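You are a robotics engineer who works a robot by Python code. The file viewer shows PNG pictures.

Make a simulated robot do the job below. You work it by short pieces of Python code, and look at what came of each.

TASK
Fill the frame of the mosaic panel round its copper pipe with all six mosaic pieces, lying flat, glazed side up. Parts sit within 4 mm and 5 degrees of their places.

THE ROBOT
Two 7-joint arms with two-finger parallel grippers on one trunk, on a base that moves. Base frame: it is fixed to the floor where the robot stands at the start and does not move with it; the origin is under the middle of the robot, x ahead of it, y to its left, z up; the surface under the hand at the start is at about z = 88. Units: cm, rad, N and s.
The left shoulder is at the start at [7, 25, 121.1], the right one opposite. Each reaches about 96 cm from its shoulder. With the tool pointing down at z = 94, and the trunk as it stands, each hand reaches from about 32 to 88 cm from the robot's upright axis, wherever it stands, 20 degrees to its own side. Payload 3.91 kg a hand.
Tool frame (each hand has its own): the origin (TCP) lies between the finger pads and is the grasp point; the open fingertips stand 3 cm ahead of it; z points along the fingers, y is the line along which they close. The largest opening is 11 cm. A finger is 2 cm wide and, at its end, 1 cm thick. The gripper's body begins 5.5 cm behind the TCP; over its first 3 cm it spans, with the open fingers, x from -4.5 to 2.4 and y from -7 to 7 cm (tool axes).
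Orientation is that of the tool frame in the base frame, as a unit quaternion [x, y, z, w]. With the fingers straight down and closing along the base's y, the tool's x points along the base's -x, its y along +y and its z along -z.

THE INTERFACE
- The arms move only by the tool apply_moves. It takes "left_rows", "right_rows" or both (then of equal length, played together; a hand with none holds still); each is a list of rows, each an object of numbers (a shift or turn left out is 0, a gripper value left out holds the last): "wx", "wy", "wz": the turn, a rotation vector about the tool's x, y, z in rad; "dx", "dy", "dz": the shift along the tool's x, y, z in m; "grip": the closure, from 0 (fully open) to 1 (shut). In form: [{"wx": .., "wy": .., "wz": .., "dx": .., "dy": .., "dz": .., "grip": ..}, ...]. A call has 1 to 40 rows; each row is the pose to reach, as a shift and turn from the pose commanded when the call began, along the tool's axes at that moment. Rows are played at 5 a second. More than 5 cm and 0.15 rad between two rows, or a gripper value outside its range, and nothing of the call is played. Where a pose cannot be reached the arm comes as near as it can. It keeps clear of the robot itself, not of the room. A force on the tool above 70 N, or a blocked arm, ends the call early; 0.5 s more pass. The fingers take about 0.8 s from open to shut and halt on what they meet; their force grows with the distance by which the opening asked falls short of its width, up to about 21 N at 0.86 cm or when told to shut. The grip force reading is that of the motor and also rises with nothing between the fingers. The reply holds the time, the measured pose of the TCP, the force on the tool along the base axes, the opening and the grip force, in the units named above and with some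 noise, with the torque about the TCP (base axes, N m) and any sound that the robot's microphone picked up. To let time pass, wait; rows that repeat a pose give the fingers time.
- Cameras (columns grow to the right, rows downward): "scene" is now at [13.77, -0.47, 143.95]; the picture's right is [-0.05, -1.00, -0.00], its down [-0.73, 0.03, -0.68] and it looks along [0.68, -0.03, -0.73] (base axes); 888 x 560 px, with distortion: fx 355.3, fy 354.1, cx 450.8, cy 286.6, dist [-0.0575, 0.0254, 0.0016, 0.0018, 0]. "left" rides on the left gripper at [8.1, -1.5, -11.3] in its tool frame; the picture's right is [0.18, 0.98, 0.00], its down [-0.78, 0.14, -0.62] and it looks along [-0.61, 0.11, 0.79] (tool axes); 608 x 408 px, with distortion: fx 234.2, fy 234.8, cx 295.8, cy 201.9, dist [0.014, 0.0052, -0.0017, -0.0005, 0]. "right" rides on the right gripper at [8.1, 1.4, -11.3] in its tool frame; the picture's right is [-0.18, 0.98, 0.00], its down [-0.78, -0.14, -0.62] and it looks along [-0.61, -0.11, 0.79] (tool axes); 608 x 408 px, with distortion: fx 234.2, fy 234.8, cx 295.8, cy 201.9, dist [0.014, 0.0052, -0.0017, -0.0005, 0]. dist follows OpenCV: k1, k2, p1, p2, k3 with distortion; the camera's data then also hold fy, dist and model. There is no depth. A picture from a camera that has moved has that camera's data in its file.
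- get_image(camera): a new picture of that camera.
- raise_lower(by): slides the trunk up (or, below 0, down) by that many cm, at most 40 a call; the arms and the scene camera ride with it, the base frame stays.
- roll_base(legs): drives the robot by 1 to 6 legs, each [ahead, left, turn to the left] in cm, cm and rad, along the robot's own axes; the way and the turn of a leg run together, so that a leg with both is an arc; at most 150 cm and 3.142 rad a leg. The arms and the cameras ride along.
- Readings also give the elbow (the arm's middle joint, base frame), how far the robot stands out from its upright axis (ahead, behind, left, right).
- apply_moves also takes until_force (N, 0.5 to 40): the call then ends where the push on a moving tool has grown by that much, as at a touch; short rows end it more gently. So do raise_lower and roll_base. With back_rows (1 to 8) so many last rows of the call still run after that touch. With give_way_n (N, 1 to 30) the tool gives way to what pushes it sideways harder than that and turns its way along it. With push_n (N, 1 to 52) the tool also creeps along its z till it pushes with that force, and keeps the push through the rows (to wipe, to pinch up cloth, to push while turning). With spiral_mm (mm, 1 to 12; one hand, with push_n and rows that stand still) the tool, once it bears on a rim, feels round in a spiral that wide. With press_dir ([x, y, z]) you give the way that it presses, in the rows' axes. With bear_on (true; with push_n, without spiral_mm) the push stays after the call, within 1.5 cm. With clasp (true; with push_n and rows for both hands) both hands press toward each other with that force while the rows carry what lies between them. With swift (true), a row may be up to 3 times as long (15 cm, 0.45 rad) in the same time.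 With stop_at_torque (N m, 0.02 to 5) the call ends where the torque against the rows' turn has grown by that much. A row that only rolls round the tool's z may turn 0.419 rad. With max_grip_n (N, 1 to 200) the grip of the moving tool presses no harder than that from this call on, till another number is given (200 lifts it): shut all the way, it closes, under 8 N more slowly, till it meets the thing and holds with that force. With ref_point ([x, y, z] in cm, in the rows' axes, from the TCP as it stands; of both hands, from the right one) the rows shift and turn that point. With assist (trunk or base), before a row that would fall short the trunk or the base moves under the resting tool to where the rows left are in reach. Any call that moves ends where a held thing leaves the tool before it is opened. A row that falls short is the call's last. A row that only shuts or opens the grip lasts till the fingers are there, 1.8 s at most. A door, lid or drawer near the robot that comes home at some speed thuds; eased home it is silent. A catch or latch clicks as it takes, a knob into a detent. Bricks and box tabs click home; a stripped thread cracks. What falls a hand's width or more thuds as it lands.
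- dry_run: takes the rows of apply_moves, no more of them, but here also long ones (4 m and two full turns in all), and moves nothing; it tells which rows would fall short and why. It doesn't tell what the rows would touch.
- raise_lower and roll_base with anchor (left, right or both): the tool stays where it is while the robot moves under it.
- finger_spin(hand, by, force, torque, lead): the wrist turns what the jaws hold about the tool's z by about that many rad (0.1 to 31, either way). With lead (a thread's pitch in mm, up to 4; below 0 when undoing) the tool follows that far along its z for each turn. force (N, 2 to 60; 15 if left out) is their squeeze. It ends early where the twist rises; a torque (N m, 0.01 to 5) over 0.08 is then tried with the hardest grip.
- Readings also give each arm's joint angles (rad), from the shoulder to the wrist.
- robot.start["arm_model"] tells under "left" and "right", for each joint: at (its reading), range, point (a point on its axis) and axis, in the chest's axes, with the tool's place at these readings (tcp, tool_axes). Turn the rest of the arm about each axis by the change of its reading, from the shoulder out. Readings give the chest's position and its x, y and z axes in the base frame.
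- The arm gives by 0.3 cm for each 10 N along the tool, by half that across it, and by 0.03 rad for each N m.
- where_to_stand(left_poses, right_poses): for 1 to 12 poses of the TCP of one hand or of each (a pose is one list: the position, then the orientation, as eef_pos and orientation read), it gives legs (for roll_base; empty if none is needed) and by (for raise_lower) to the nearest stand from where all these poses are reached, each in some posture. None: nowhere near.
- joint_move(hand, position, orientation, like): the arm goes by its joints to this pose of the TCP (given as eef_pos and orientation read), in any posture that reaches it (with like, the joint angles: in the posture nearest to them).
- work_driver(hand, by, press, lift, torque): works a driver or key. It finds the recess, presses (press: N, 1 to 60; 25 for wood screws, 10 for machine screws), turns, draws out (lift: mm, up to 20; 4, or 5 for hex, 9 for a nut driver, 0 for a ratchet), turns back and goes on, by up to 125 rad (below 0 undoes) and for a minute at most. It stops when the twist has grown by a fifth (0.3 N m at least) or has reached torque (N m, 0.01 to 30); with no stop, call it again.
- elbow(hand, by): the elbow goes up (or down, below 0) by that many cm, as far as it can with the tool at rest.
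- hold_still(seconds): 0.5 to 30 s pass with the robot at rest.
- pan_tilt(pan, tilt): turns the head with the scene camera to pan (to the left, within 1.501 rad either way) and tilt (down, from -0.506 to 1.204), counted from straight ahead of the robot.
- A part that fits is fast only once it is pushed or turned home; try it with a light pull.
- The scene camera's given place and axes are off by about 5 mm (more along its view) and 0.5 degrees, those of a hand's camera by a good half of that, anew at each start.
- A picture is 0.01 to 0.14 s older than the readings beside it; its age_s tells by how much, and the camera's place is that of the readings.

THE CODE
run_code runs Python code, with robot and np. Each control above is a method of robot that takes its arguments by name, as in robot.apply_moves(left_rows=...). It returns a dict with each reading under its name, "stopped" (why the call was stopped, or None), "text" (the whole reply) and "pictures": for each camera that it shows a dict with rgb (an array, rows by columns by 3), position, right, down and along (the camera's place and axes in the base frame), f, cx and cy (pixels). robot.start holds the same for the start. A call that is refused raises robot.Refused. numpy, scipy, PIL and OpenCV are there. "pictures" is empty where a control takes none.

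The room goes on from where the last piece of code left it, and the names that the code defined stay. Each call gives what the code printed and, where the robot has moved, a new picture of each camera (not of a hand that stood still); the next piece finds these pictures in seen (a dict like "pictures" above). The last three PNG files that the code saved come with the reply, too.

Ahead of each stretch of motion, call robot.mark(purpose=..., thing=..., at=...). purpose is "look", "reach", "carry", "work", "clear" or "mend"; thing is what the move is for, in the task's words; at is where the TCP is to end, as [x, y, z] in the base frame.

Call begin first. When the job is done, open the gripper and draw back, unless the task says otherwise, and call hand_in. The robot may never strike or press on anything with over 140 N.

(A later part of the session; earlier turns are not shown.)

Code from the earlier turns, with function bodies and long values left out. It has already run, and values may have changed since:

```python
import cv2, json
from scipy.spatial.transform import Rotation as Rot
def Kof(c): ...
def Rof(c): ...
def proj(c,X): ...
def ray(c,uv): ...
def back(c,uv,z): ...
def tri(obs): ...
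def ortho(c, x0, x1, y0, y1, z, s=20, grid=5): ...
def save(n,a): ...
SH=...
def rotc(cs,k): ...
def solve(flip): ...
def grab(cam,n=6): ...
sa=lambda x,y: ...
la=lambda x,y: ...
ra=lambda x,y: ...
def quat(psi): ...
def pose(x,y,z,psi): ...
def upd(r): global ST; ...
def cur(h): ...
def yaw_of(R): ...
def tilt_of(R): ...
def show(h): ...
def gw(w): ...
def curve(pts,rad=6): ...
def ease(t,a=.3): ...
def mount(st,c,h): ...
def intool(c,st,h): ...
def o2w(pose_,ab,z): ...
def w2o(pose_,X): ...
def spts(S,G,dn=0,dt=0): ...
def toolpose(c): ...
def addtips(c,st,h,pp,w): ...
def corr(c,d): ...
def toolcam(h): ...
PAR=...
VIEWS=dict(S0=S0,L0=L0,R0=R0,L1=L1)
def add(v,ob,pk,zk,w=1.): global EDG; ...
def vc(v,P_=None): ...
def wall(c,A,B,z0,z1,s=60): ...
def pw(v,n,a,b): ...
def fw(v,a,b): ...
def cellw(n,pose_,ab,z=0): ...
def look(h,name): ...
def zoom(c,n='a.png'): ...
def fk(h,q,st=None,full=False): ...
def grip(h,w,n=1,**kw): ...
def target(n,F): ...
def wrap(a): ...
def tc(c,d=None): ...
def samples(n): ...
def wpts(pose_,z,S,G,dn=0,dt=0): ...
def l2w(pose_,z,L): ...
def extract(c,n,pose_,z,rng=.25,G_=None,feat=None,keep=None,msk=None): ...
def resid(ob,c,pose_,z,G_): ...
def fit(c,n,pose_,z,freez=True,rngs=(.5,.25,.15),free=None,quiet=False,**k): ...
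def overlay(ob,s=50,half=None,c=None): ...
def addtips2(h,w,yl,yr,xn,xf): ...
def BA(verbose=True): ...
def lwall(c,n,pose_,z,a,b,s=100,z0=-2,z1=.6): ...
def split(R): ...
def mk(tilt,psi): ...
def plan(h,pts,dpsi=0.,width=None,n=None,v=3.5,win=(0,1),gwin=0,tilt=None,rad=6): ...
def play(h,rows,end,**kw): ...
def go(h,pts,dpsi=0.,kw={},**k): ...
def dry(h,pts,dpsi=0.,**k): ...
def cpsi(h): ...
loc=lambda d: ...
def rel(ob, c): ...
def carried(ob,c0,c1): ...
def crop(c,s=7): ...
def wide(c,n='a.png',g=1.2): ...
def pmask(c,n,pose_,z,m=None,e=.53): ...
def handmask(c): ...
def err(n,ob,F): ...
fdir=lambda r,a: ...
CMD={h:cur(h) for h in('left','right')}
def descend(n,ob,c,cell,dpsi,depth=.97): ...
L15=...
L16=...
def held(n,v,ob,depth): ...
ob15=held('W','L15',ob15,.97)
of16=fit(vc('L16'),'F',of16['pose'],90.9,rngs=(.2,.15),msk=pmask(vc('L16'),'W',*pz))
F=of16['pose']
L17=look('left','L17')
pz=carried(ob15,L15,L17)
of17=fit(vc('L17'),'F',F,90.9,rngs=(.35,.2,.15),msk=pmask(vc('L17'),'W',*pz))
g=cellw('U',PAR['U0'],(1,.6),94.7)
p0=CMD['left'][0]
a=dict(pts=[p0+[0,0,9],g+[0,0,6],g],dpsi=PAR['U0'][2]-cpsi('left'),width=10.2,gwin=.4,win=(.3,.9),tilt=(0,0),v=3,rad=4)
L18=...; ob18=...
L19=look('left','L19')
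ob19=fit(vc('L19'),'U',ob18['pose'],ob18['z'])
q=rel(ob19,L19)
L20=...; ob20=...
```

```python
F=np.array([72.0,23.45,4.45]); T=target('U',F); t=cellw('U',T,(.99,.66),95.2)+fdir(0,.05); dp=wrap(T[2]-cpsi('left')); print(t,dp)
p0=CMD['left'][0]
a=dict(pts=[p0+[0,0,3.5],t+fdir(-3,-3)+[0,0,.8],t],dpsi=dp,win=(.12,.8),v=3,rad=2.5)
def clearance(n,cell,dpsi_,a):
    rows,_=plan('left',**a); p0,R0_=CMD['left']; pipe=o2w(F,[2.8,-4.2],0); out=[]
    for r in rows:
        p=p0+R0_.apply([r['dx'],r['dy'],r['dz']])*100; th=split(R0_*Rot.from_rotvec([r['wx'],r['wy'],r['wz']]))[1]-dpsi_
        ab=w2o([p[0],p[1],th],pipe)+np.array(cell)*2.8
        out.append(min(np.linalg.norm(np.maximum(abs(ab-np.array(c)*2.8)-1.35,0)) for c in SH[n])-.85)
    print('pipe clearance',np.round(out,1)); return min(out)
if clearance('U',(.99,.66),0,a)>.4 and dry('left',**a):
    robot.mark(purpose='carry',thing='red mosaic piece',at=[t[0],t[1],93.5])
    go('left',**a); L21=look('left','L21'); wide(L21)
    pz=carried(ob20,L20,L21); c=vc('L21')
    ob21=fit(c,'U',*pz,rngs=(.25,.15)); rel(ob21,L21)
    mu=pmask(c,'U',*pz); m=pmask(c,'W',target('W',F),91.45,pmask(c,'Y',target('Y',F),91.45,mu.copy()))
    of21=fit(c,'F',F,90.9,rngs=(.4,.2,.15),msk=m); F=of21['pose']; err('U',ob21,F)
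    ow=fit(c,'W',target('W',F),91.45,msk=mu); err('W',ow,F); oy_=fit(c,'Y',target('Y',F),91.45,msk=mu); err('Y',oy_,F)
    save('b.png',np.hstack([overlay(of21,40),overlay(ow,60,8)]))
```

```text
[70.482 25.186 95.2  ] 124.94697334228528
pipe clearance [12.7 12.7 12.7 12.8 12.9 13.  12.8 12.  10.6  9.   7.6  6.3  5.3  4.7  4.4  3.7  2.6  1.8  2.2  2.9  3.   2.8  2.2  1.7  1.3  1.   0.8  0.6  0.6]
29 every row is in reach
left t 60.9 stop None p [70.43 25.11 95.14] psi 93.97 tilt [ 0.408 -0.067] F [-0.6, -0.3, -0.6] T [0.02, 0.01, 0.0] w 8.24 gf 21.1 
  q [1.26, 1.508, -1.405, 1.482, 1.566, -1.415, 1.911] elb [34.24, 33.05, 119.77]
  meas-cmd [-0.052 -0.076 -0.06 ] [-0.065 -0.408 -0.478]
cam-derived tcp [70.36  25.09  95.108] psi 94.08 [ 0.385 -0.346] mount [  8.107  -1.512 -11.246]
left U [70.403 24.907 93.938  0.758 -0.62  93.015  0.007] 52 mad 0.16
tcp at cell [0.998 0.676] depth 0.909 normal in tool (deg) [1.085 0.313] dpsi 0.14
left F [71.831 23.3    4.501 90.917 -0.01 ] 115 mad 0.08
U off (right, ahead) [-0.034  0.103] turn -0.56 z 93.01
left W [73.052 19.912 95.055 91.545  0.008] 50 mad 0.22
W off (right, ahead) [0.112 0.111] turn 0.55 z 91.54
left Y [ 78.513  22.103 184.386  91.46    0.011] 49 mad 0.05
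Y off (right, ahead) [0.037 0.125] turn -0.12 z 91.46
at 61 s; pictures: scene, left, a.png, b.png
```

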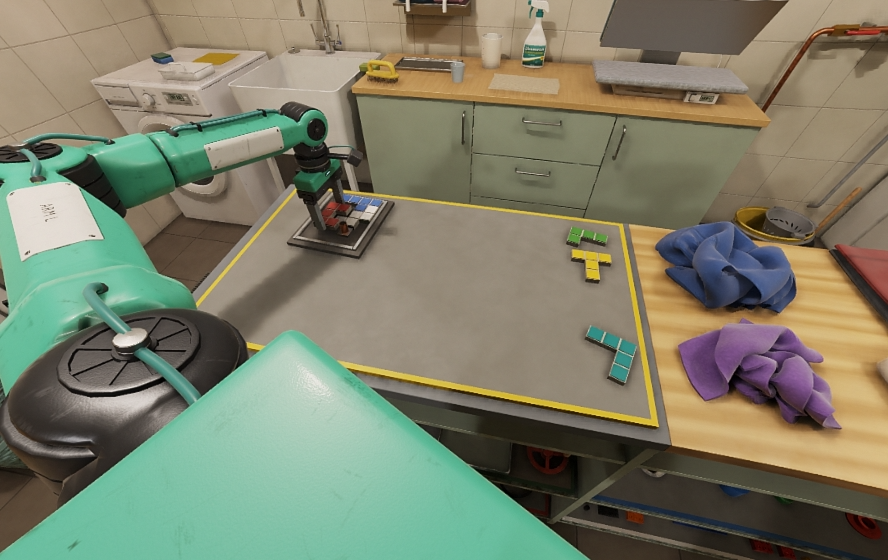

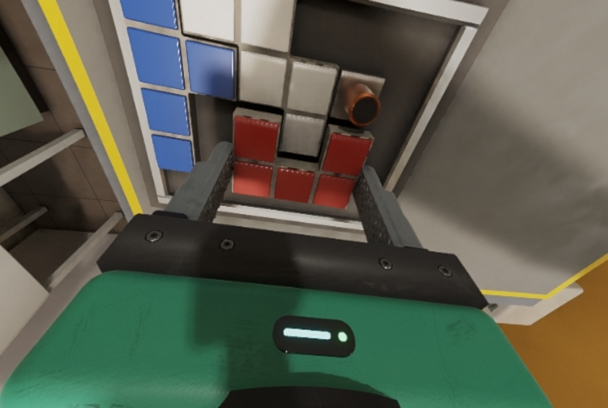

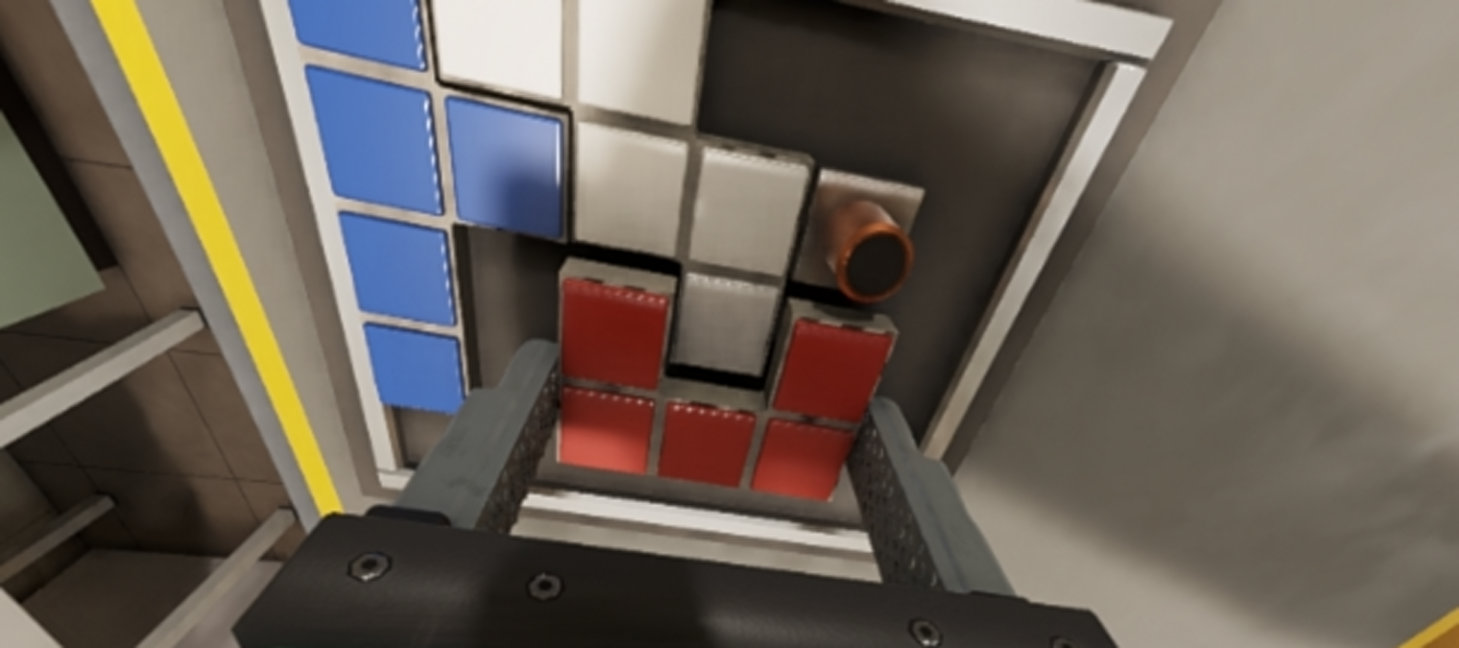

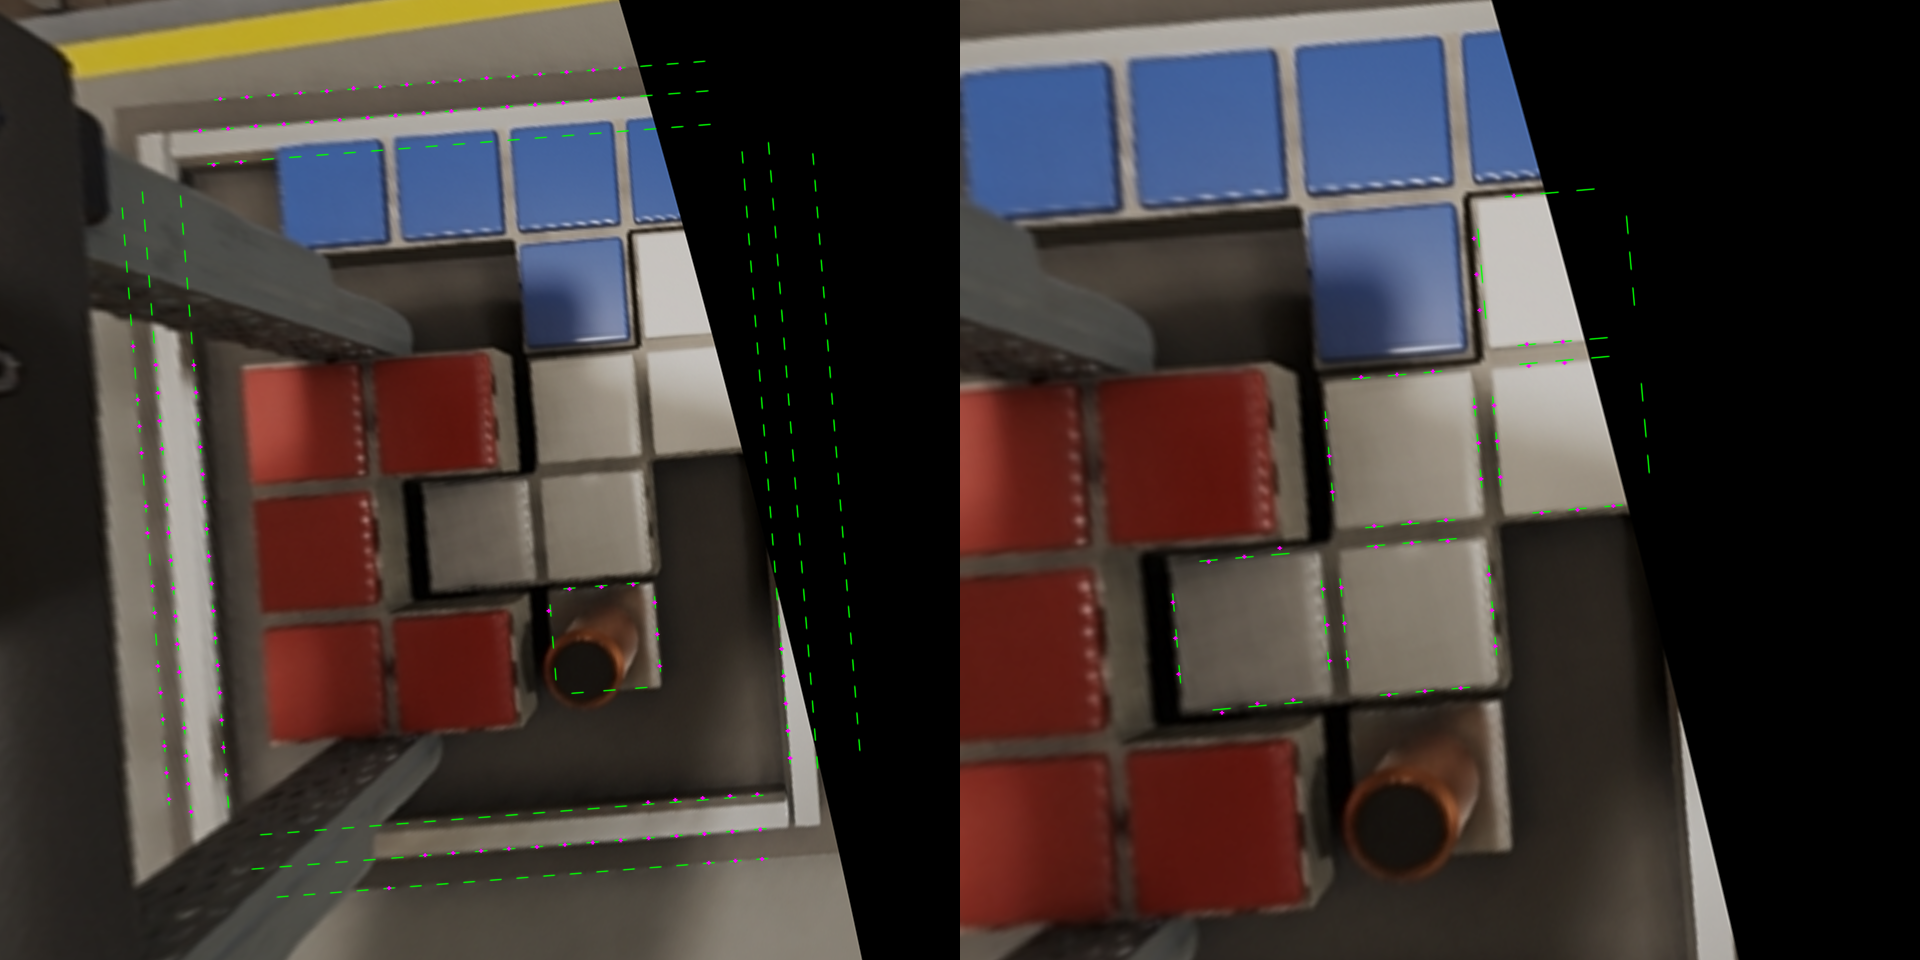

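```python
add('L21',of21,'F1','zr',1)
q=CMD['left'][0]+fdir(.06,-.02)
go('left',[q+[0,0,-.2],q+[0,0,-1.7]],.45,n=9,win=(0,.3),rad=.2,kw=dict(until_force=4))
PL={'Y':(0.04,.125,-.1),'W':(.11,.11,.5)}
def placed(n,F):
    T=target(n,F); e=PL[n]; return np.r_[o2w([T[0],T[1],F[2]],e[:2],0)[:2],T[2]+e[2]]
def survey(v,n=None,ob0=None,c0=None,rng=.35):
    global F
    c=vc(v); mu=np.zeros(c['rgb'].shape[:2],np.uint8); out={}
    if n:
        pz=carried(ob0,c0,VIEWS[v]); mu=pmask(c,n,*pz)
        out[n]=fit(c,n,pz[0],pz[1],rngs=(.25,.15)); rel(out[n],VIEWS[v])
    m=mu.copy()
    for k in PL: pmask(c,k,placed(k,F),91.45,m)
    out['F']=fit(c,'F',F,90.9,rngs=(rng,.2,.15),msk=m); F=out['F']['pose']
    if n: err(n,out[n],F); err(n,dict(pose=pz[0],z=pz[1]),F)
    for k in PL:
        out[k]=fit(c,k,placed(k,F),out['F']['z']+.55,msk=mu,rngs=(.3,.2,.15),quiet=True,freez=False); print(len(out[k]['u']),end=' '); err(k,out[k],F)
    return out
L22=look('left','L22'); wide(L22); o22=survey('L22','U',ob20,L20)
```

```text
left t 63.3 stop stopped in row 9 (left hand): the force on the tool changed by as much as was asked; the commanded pose now lies on the row's line, as far along as the tool got p [70.53 25.18 93.67] psi 94.46 tilt [ 0.33  -0.149] F [0.1, 0.5, -1.1] T [0.01, -0.01, -0.02] w 8.24 gf 20.7 
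  q [1.304, 1.497, -1.494, 1.468, 1.573, -1.372, 1.918] elb [34.37, 32.78, 119.89]
  meas-cmd [0.063 0.055 0.17 ] [-0.148 -0.331 -0.442]
cam-derived tcp [70.47  25.036 93.579] psi 94.52 [ 0.34  -0.489] mount [  8.221  -1.5   -11.197]
left U [70.511 24.852 94.412  0.292 -0.505 91.491  0.005] 50 mad 0.17
tcp at cell [0.997 0.67 ] depth 0.913 normal in tool (deg) [0.765 0.226] dpsi 0.10
left F [71.829 23.307  4.463 90.875 -0.011] 82 mad 0.09
U off (right, ahead) [0.038 0.207] turn -0.05 z 91.49
U off (right, ahead) [0.038 0.221] turn 0.14 z 91.49
47 Y off (right, ahead) [0.034 0.12 ] turn -0.10 z 91.43
40 W off (right, ahead) [0.086 0.112] turn 0.45 z 91.43
at 63 s; pictures: scene, left, a.png
```

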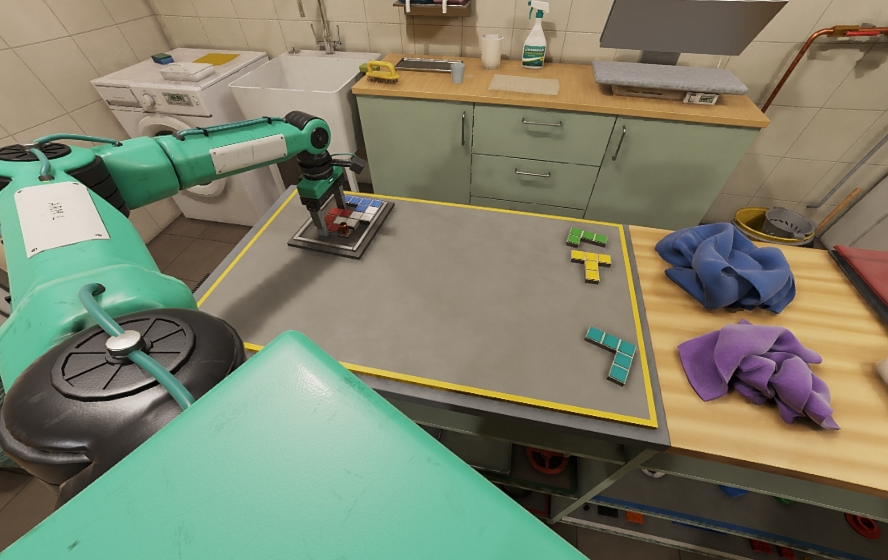

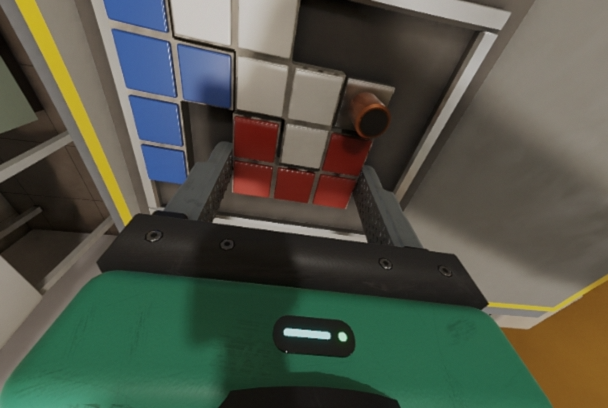

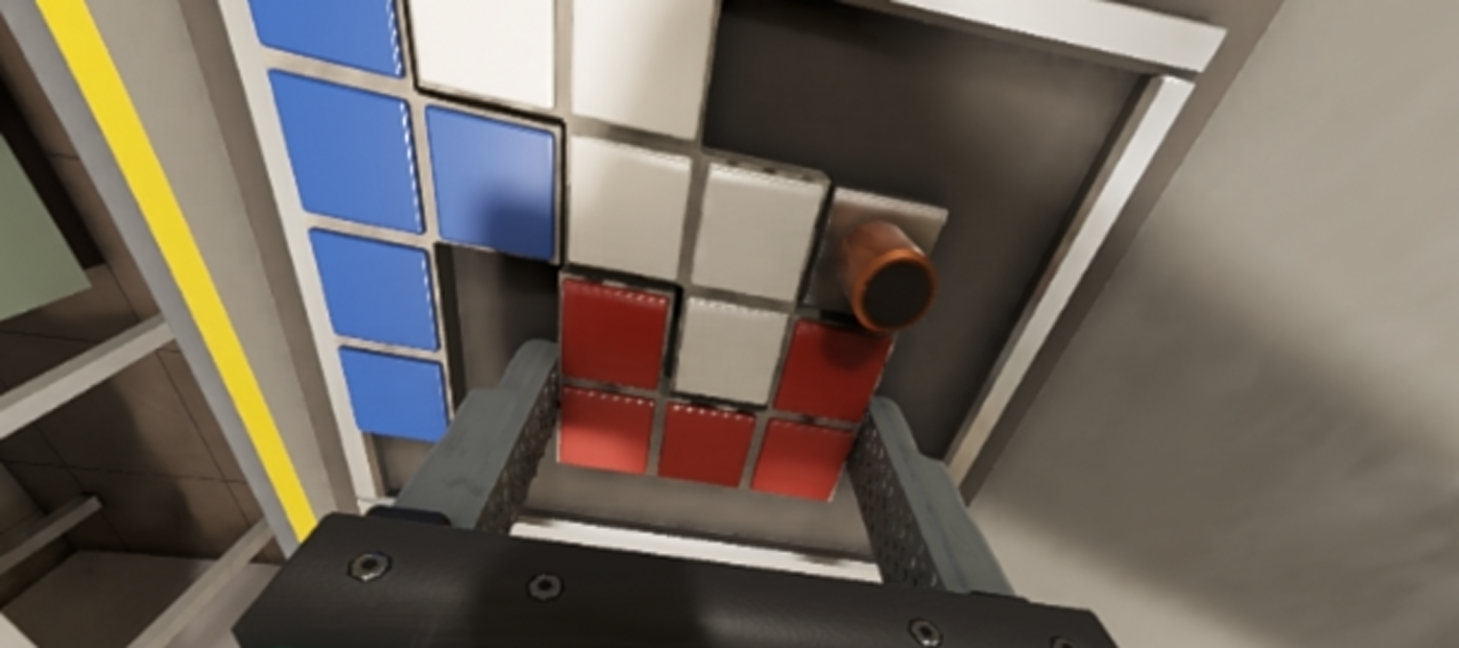

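```python
go('left',[CMD['left'][0]+fdir(.04,-.26)],n=3,kw=dict(until_force=4))
L23=look('left','L23'); wide(L23); o23=survey('L23','U',ob20,L20)
```

```text
left t 64.4 stop stopped in row 3 (left hand): the force on the tool changed by as much as was asked; the commanded pose now lies on the row's line, as far along as the tool got p [70.44 25.29 93.57] psi 94.46 tilt [ 0.33  -0.149] F [0.1, -0.5, 0.1] T [0.03, -0.04, -0.01] w 8.24 gf 21.1 
  q [1.302, 1.501, -1.492, 1.475, 1.573, -1.372, 1.92] elb [34.17, 32.97, 119.82]
  meas-cmd [ 0.166  0.17  -0.1  ] [-0. -0.  0.]
cam-derived tcp [70.35  25.193 93.7  ] psi 94.52 [ 0.291 -0.349] mount [  8.2    -1.483 -11.397]
left U [70.39  25.016 94.285  0.226 -0.507 91.62   0.002] 52 mad 0.13
tcp at cell [0.998 0.667] depth 0.920 normal in tool (deg) [0.556 0.26 ] dpsi 0.23
left F [71.859 23.475  4.442 90.989 -0.012] 83 mad 0.14
U off (right, ahead) [0.03  0.055] turn -0.16 z 91.62
U off (right, ahead) [0.033 0.069] turn 0.16 z 91.62
49 Y off (right, ahead) [0.042 0.121] turn -0.13 z 91.54
40 W off (right, ahead) [0.089 0.087] turn 0.92 z 91.54
at 64 s; pictures: scene, a.png
```

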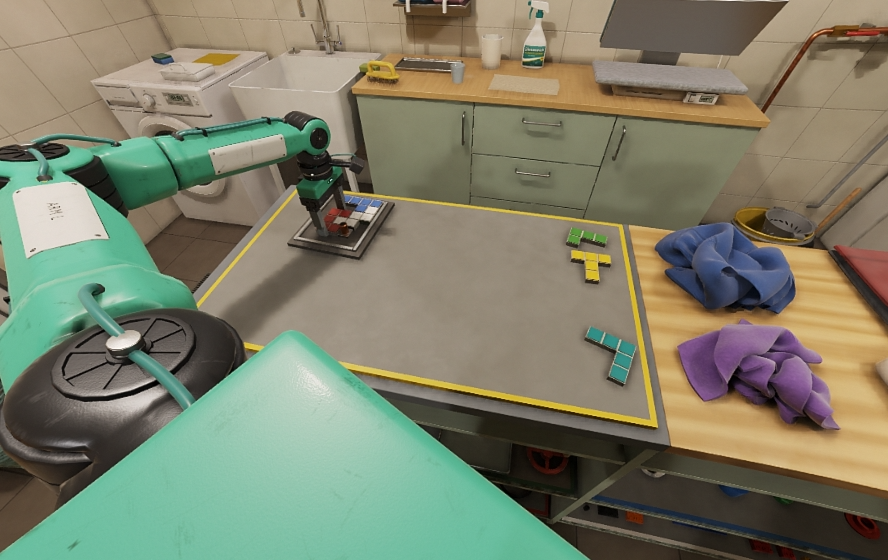

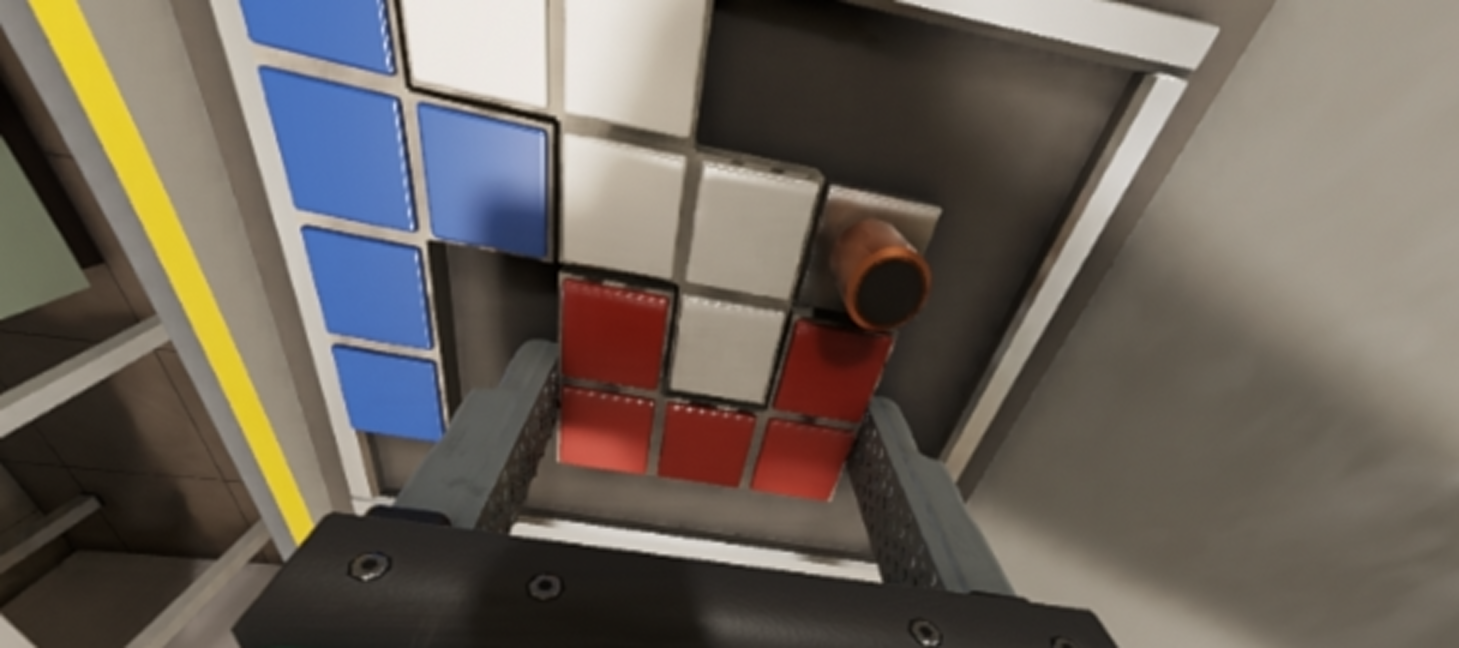

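```python
PL.update(U=(.03,.06,0),W=(.09,.09,.8))
g=cellw('T',PAR['T0'],(1,1.9),94.7); p0=CMD['left'][0]
robot.mark(purpose='clear',thing='red mosaic piece',at=(p0+[0,0,7]).tolist())
grip('left',9.5)
a=dict(pts=[p0+[0,0,9],g+[0,0,7],g],dpsi=PAR['T0'][2]-cpsi('left'),width=9.9,gwin=.4,win=(.22,.9),tilt=(0,0),v=4,rad=4)
if dry('left',**a):
    robot.mark(purpose='reach',thing='yellow mosaic piece',at=[g[0],g[1],92.4])
    go('left',**a); L24=look('left','L24'); zoom(L24)
    ob24=fit(vc('L24'),'T',PAR['T0'],90.3); rel(ob24,L24); save('b.png',overlay(ob24,60))
    S8=grab('scene'); save('c.png',cv2.resize(S8['rgb'][175:270,275:405],None,fx=9,fy=9,interpolation=cv2.INTER_CUBIC))
```

```text
left t 65.0 stop None p [70.48 25.3  93.53] psi 94.46 tilt [ 0.252 -0.233] F [0.0, -0.5, 0.4] T [-0.01, -0.02, 0.02] w 9.54 gf 0.1 
  q [1.302, 1.499, -1.492, 1.471, 1.574, -1.372, 1.918] elb [34.25, 32.95, 119.81]
26 every row is in reach
left t 71.2 stop None p [ 79.28 -34.05  94.64] psi 8.49 tilt [-0.254  0.326] F [0.1, -1.1, 0.0] T [0.0, 0.0, -0.04] w 9.94 gf 0.1 
  q [1.417, 0.353, -1.478, 1.08, 1.424, -1.539, 1.169] elb [57.84, -3.32, 115.58]
  meas-cmd [ 0.177 -0.271 -0.06 ] [0.327 0.253 0.423]
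cam-derived tcp [ 79.341 -33.895  94.622] psi 8.56 [-0.44   0.251] mount [  8.027  -1.416 -11.251]
left T [ 77.736 -33.847   8.176  90.298   0.005] 60 mad 0.14
tcp at cell [1.099 1.965] depth -1.324 normal in tool (deg) [0.398 0.314] dpsi 0.38
at 71 s; pictures: scene, left, a.png, b.png, c.png
```

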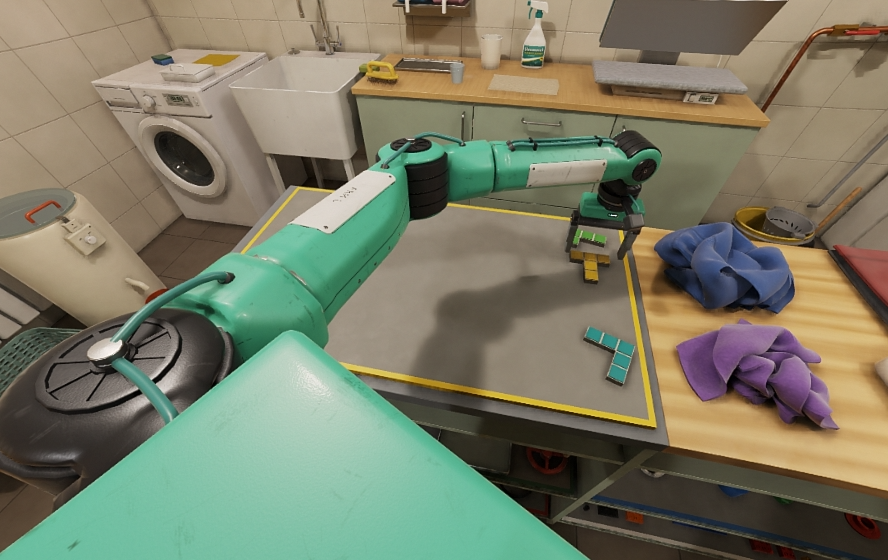

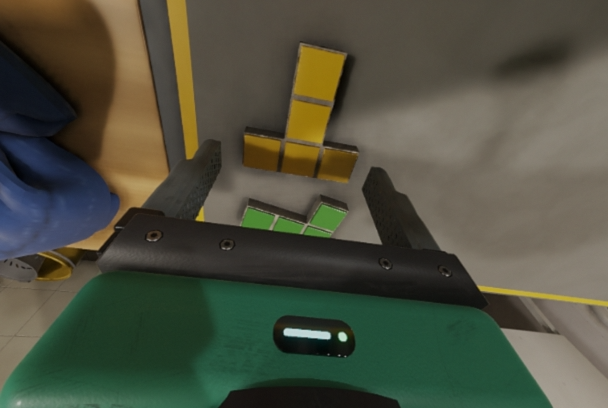

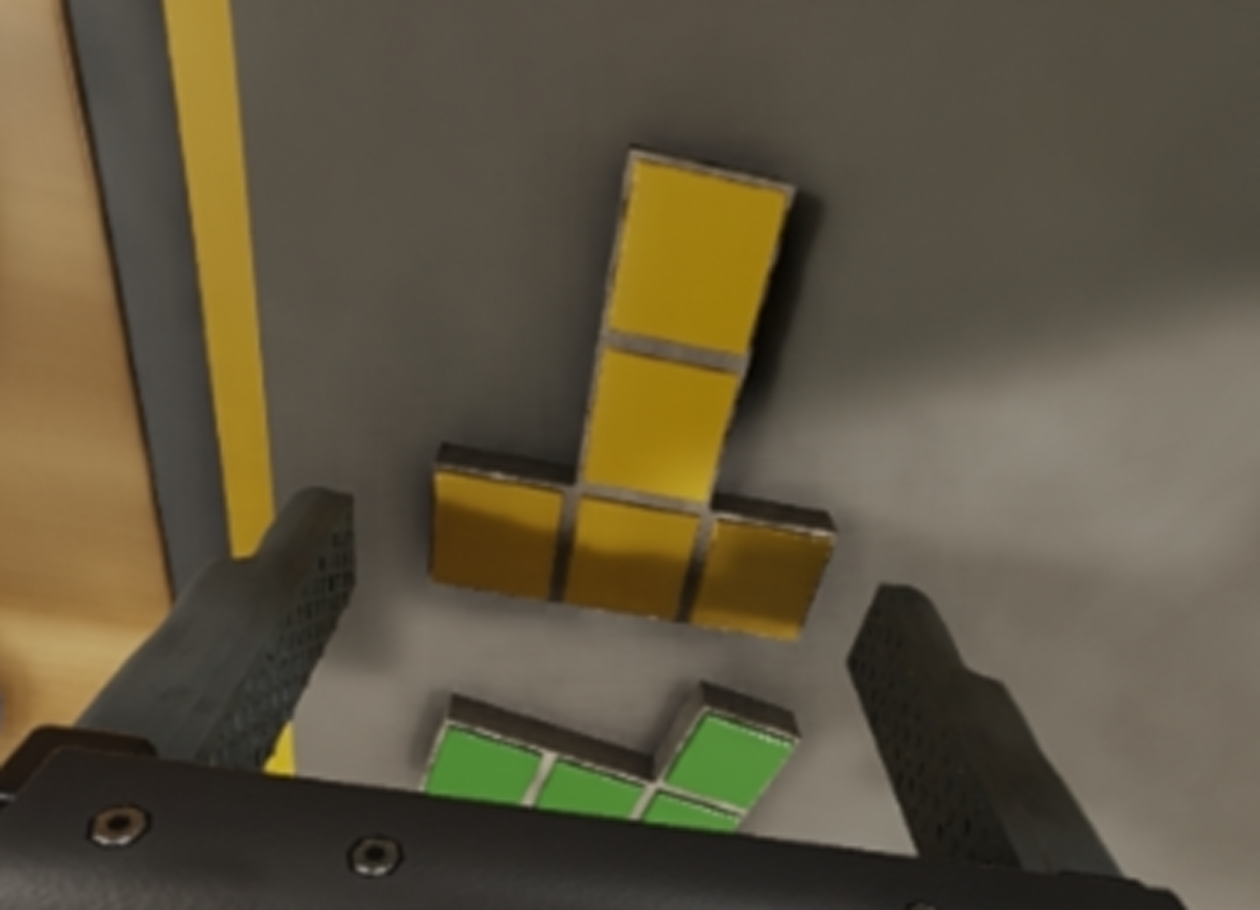

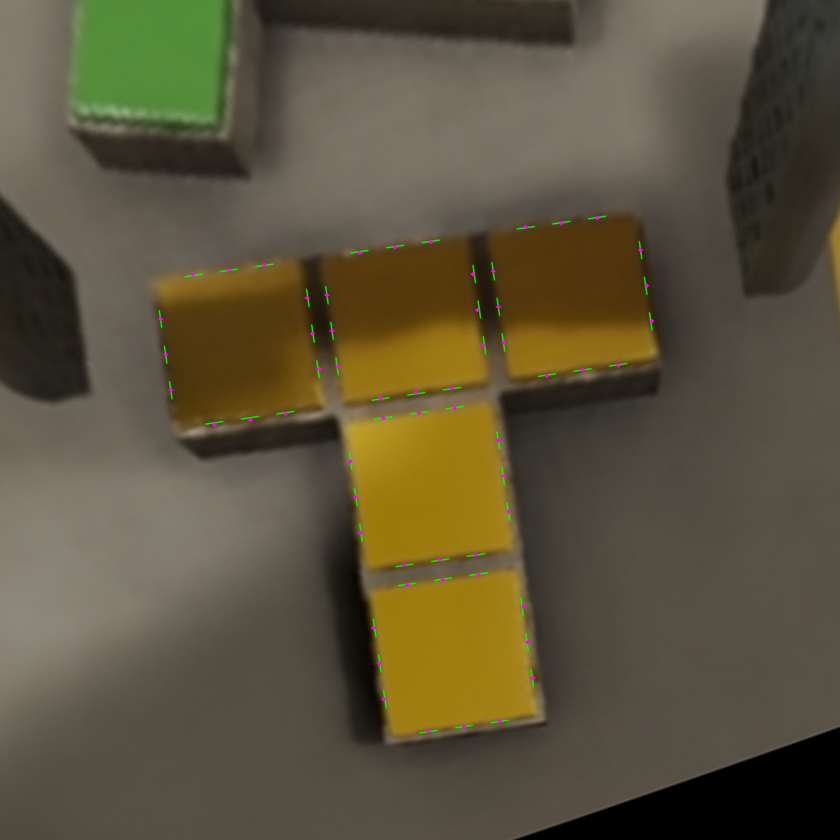

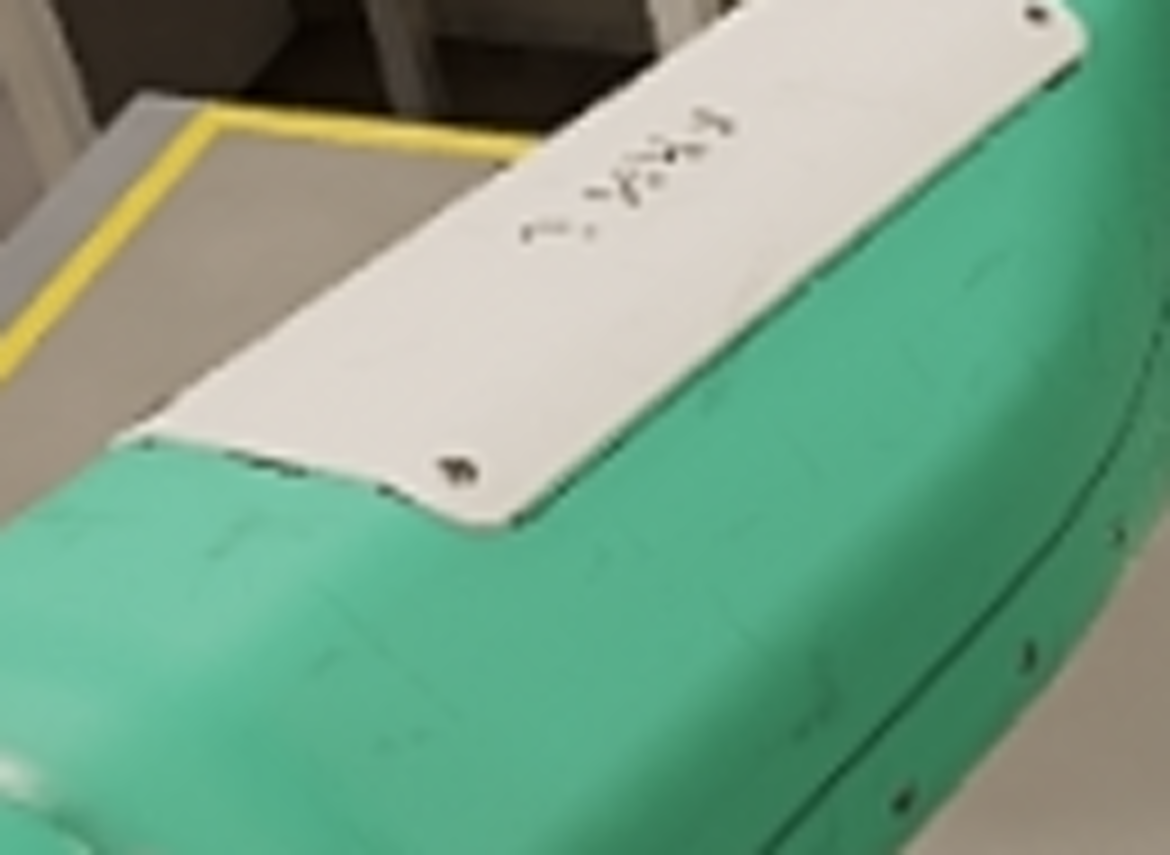

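```python
add('L24',ob24,'T0','zt',1)
descend('T',ob24,L24,(1,1.92),0,1.0)
L25=look('left','L25'); ob25=fit(vc('L25'),'T',ob24['pose'],ob24['z']); q=rel(ob25,L25)
if 3-q[2]>.86:
    grip('left',7.0)
    L26=look('left','L26'); ob26=fit(vc('L26'),'T',ob25['pose'],ob25['z']); rel(ob26,L26); zoom(L26)
```

```text
d [-0.163  0.255 -2.324]
left t 72.7 stop None p [ 78.99 -33.74  92.26] psi 8.02 tilt [-0.367  0.319] F [0.1, -0.4, 0.4] T [-0.01, 0.01, -0.01] w 9.94 gf 0.1 
  q [1.386, 0.354, -1.482, 1.077, 1.405, -1.513, 1.157] elb [57.71, -3.3, 114.35]
  meas-cmd [ 0.05  -0.217 -0.116] [0.32  0.366 0.339]
cam-derived tcp [ 79.053 -33.691  92.347] psi 7.89 [-0.539  0.229] mount [  8.049  -1.488 -11.355]
left T [ 77.627 -33.893   8.015  90.333   0.008] 60 mad 0.14
tcp at cell [0.999 1.914] depth 0.986 normal in tool (deg) [0.502 0.301] dpsi -0.12
left t 73.2 stop None p [ 79.02 -33.78  92.26] psi 7.80 tilt [-0.244  0.213] F [-0.7, 0.4, -0.2] T [-0.03, 0.01, -0.02] w 8.18 gf 20.7 
  q [1.384, 0.354, -1.48, 1.077, 1.405, -1.511, 1.155] elb [57.71, -3.3, 114.35]
cam-derived tcp [ 79.175 -33.725  92.23 ] psi 7.94 [-0.517  0.018] mount [  7.927  -1.517 -11.257]
left T [ 77.802 -33.932   7.998  90.224   0.009] 53 mad 0.14
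tcp at cell [0.995 1.896] depth 0.994 normal in tool (deg) [0.509 0.09 ] dpsi -0.06
at 73 s; pictures: scene, left, a.png
```

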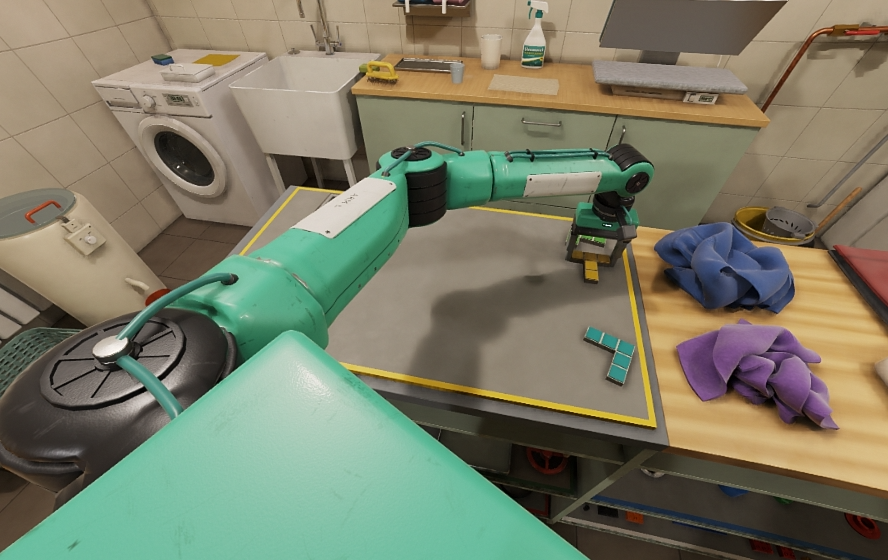

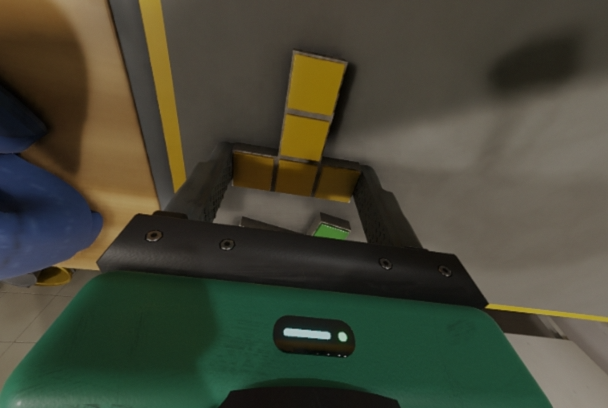

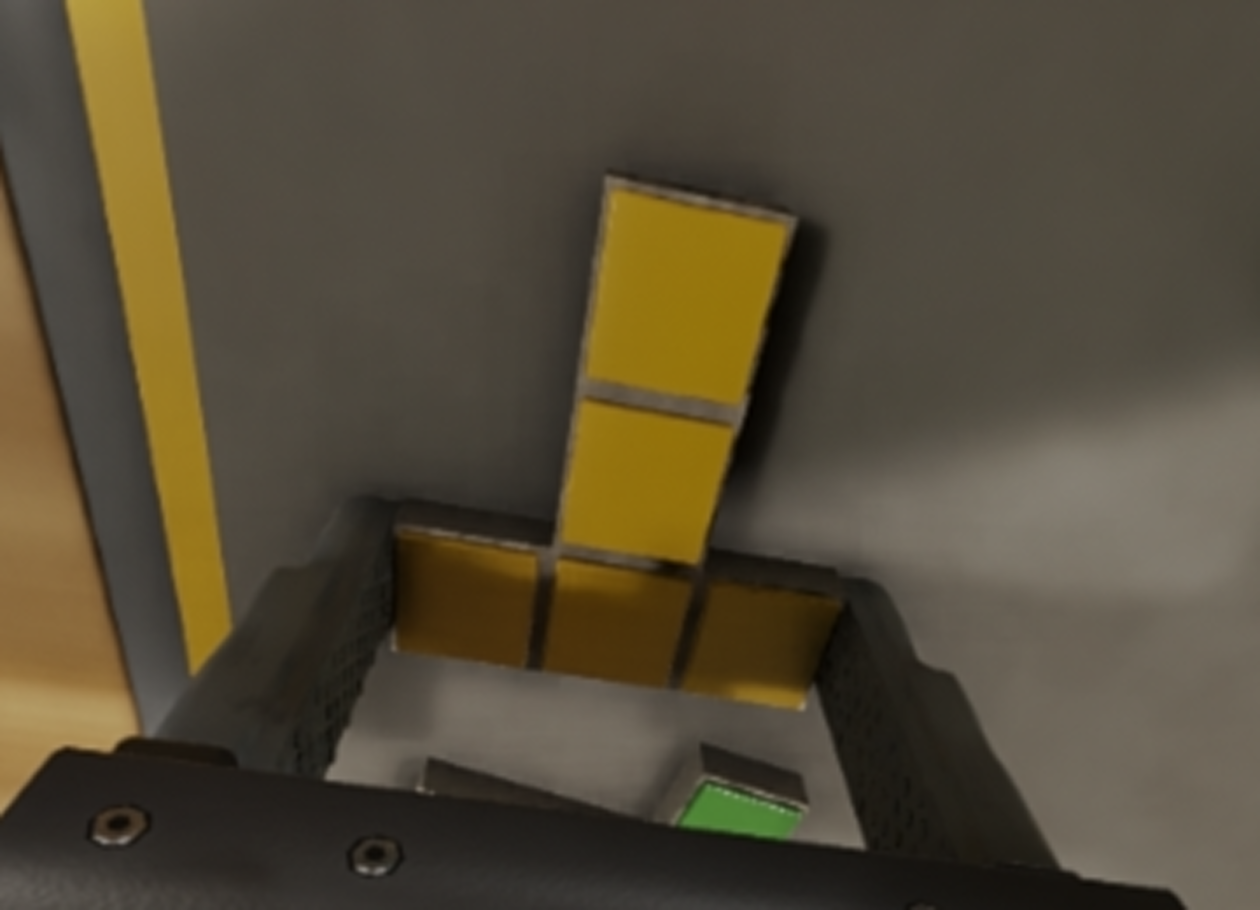

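```python
F=np.array([71.85,23.38,4.46]); T=target('T',F); t=cellw('T',T,(.995,1.9),95.15)+fdir(-.12,.1); dp=wrap(T[2]+.4-cpsi('left')); print(t,dp)
p0=CMD['left'][0]
a=dict(pts=[p0+[0,0,4],t+[1,-2,1.3],t],dpsi=dp,win=(.18,.8),v=3.7,rad=2.5)
if clearance('T',(1,1.9),0,a)>1.6 and dry('left',**a):
    robot.mark(purpose='carry',thing='yellow mosaic piece',at=[t[0],t[1],94.1])
    go('left',**a); L27=look('left','L27'); wide(L27); o27=survey('L27','T',ob26,L26,.45)
    save('b.png',np.hstack([overlay(o27['F'],40),overlay(o27['T'],60,8)]))
```

```text
[75.701 29.139 95.15 ] 87.17475321901355
pipe clearance [49.9 49.9 49.8 49.1 47.1 44.6 41.7 38.2 34.5 30.9 27.4 23.9 20.5 17.2 14.  10.9  8.   5.6  4.1  4.1  4.5  5.5  6.4  6.7  6.5  6.5]
26 every row is in reach
left t 79.3 stop None p [75.66 28.92 95.31] psi 95.35 tilt [-0.17   0.154] F [0.3, 0.6, -1.4] T [0.03, 0.01, 0.01] w 8.18 gf 21.5 
  q [1.304, 1.381, -1.405, 1.194, 1.557, -1.463, 1.772] elb [38.79, 30.55, 118.62]
  meas-cmd [-0.041 -0.219  0.16 ] [0.155 0.169 0.492]
cam-derived tcp [75.689 28.992 95.162] psi 95.29 [-0.031  0.003] mount [  8.051  -1.563 -11.118]
left T [75.829 27.618 95.368  1.314  0.201 93.11   0.019] 53 mad 0.18
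tcp at cell [0.995 1.91 ] depth 0.981 normal in tool (deg) [ 1.321 -0.049] dpsi -0.07
left F [71.943 23.481  4.375 90.865 -0.006] 73 mad 0.13
T off (right, ahead) [ 0.094 -0.012] turn 0.99 z 93.11
T off (right, ahead) [ 0.082 -0.007] turn 0.98 z 93.14
38 Y off (right, ahead) [0.034 0.132] turn -0.04 z 91.41
31 W off (right, ahead) [0.1   0.056] turn 0.74 z 91.41
53 U off (right, ahead) [-0.001  0.035] turn 0.20 z 91.41
at 79 s; pictures: scene, left, a.png, b.png
```

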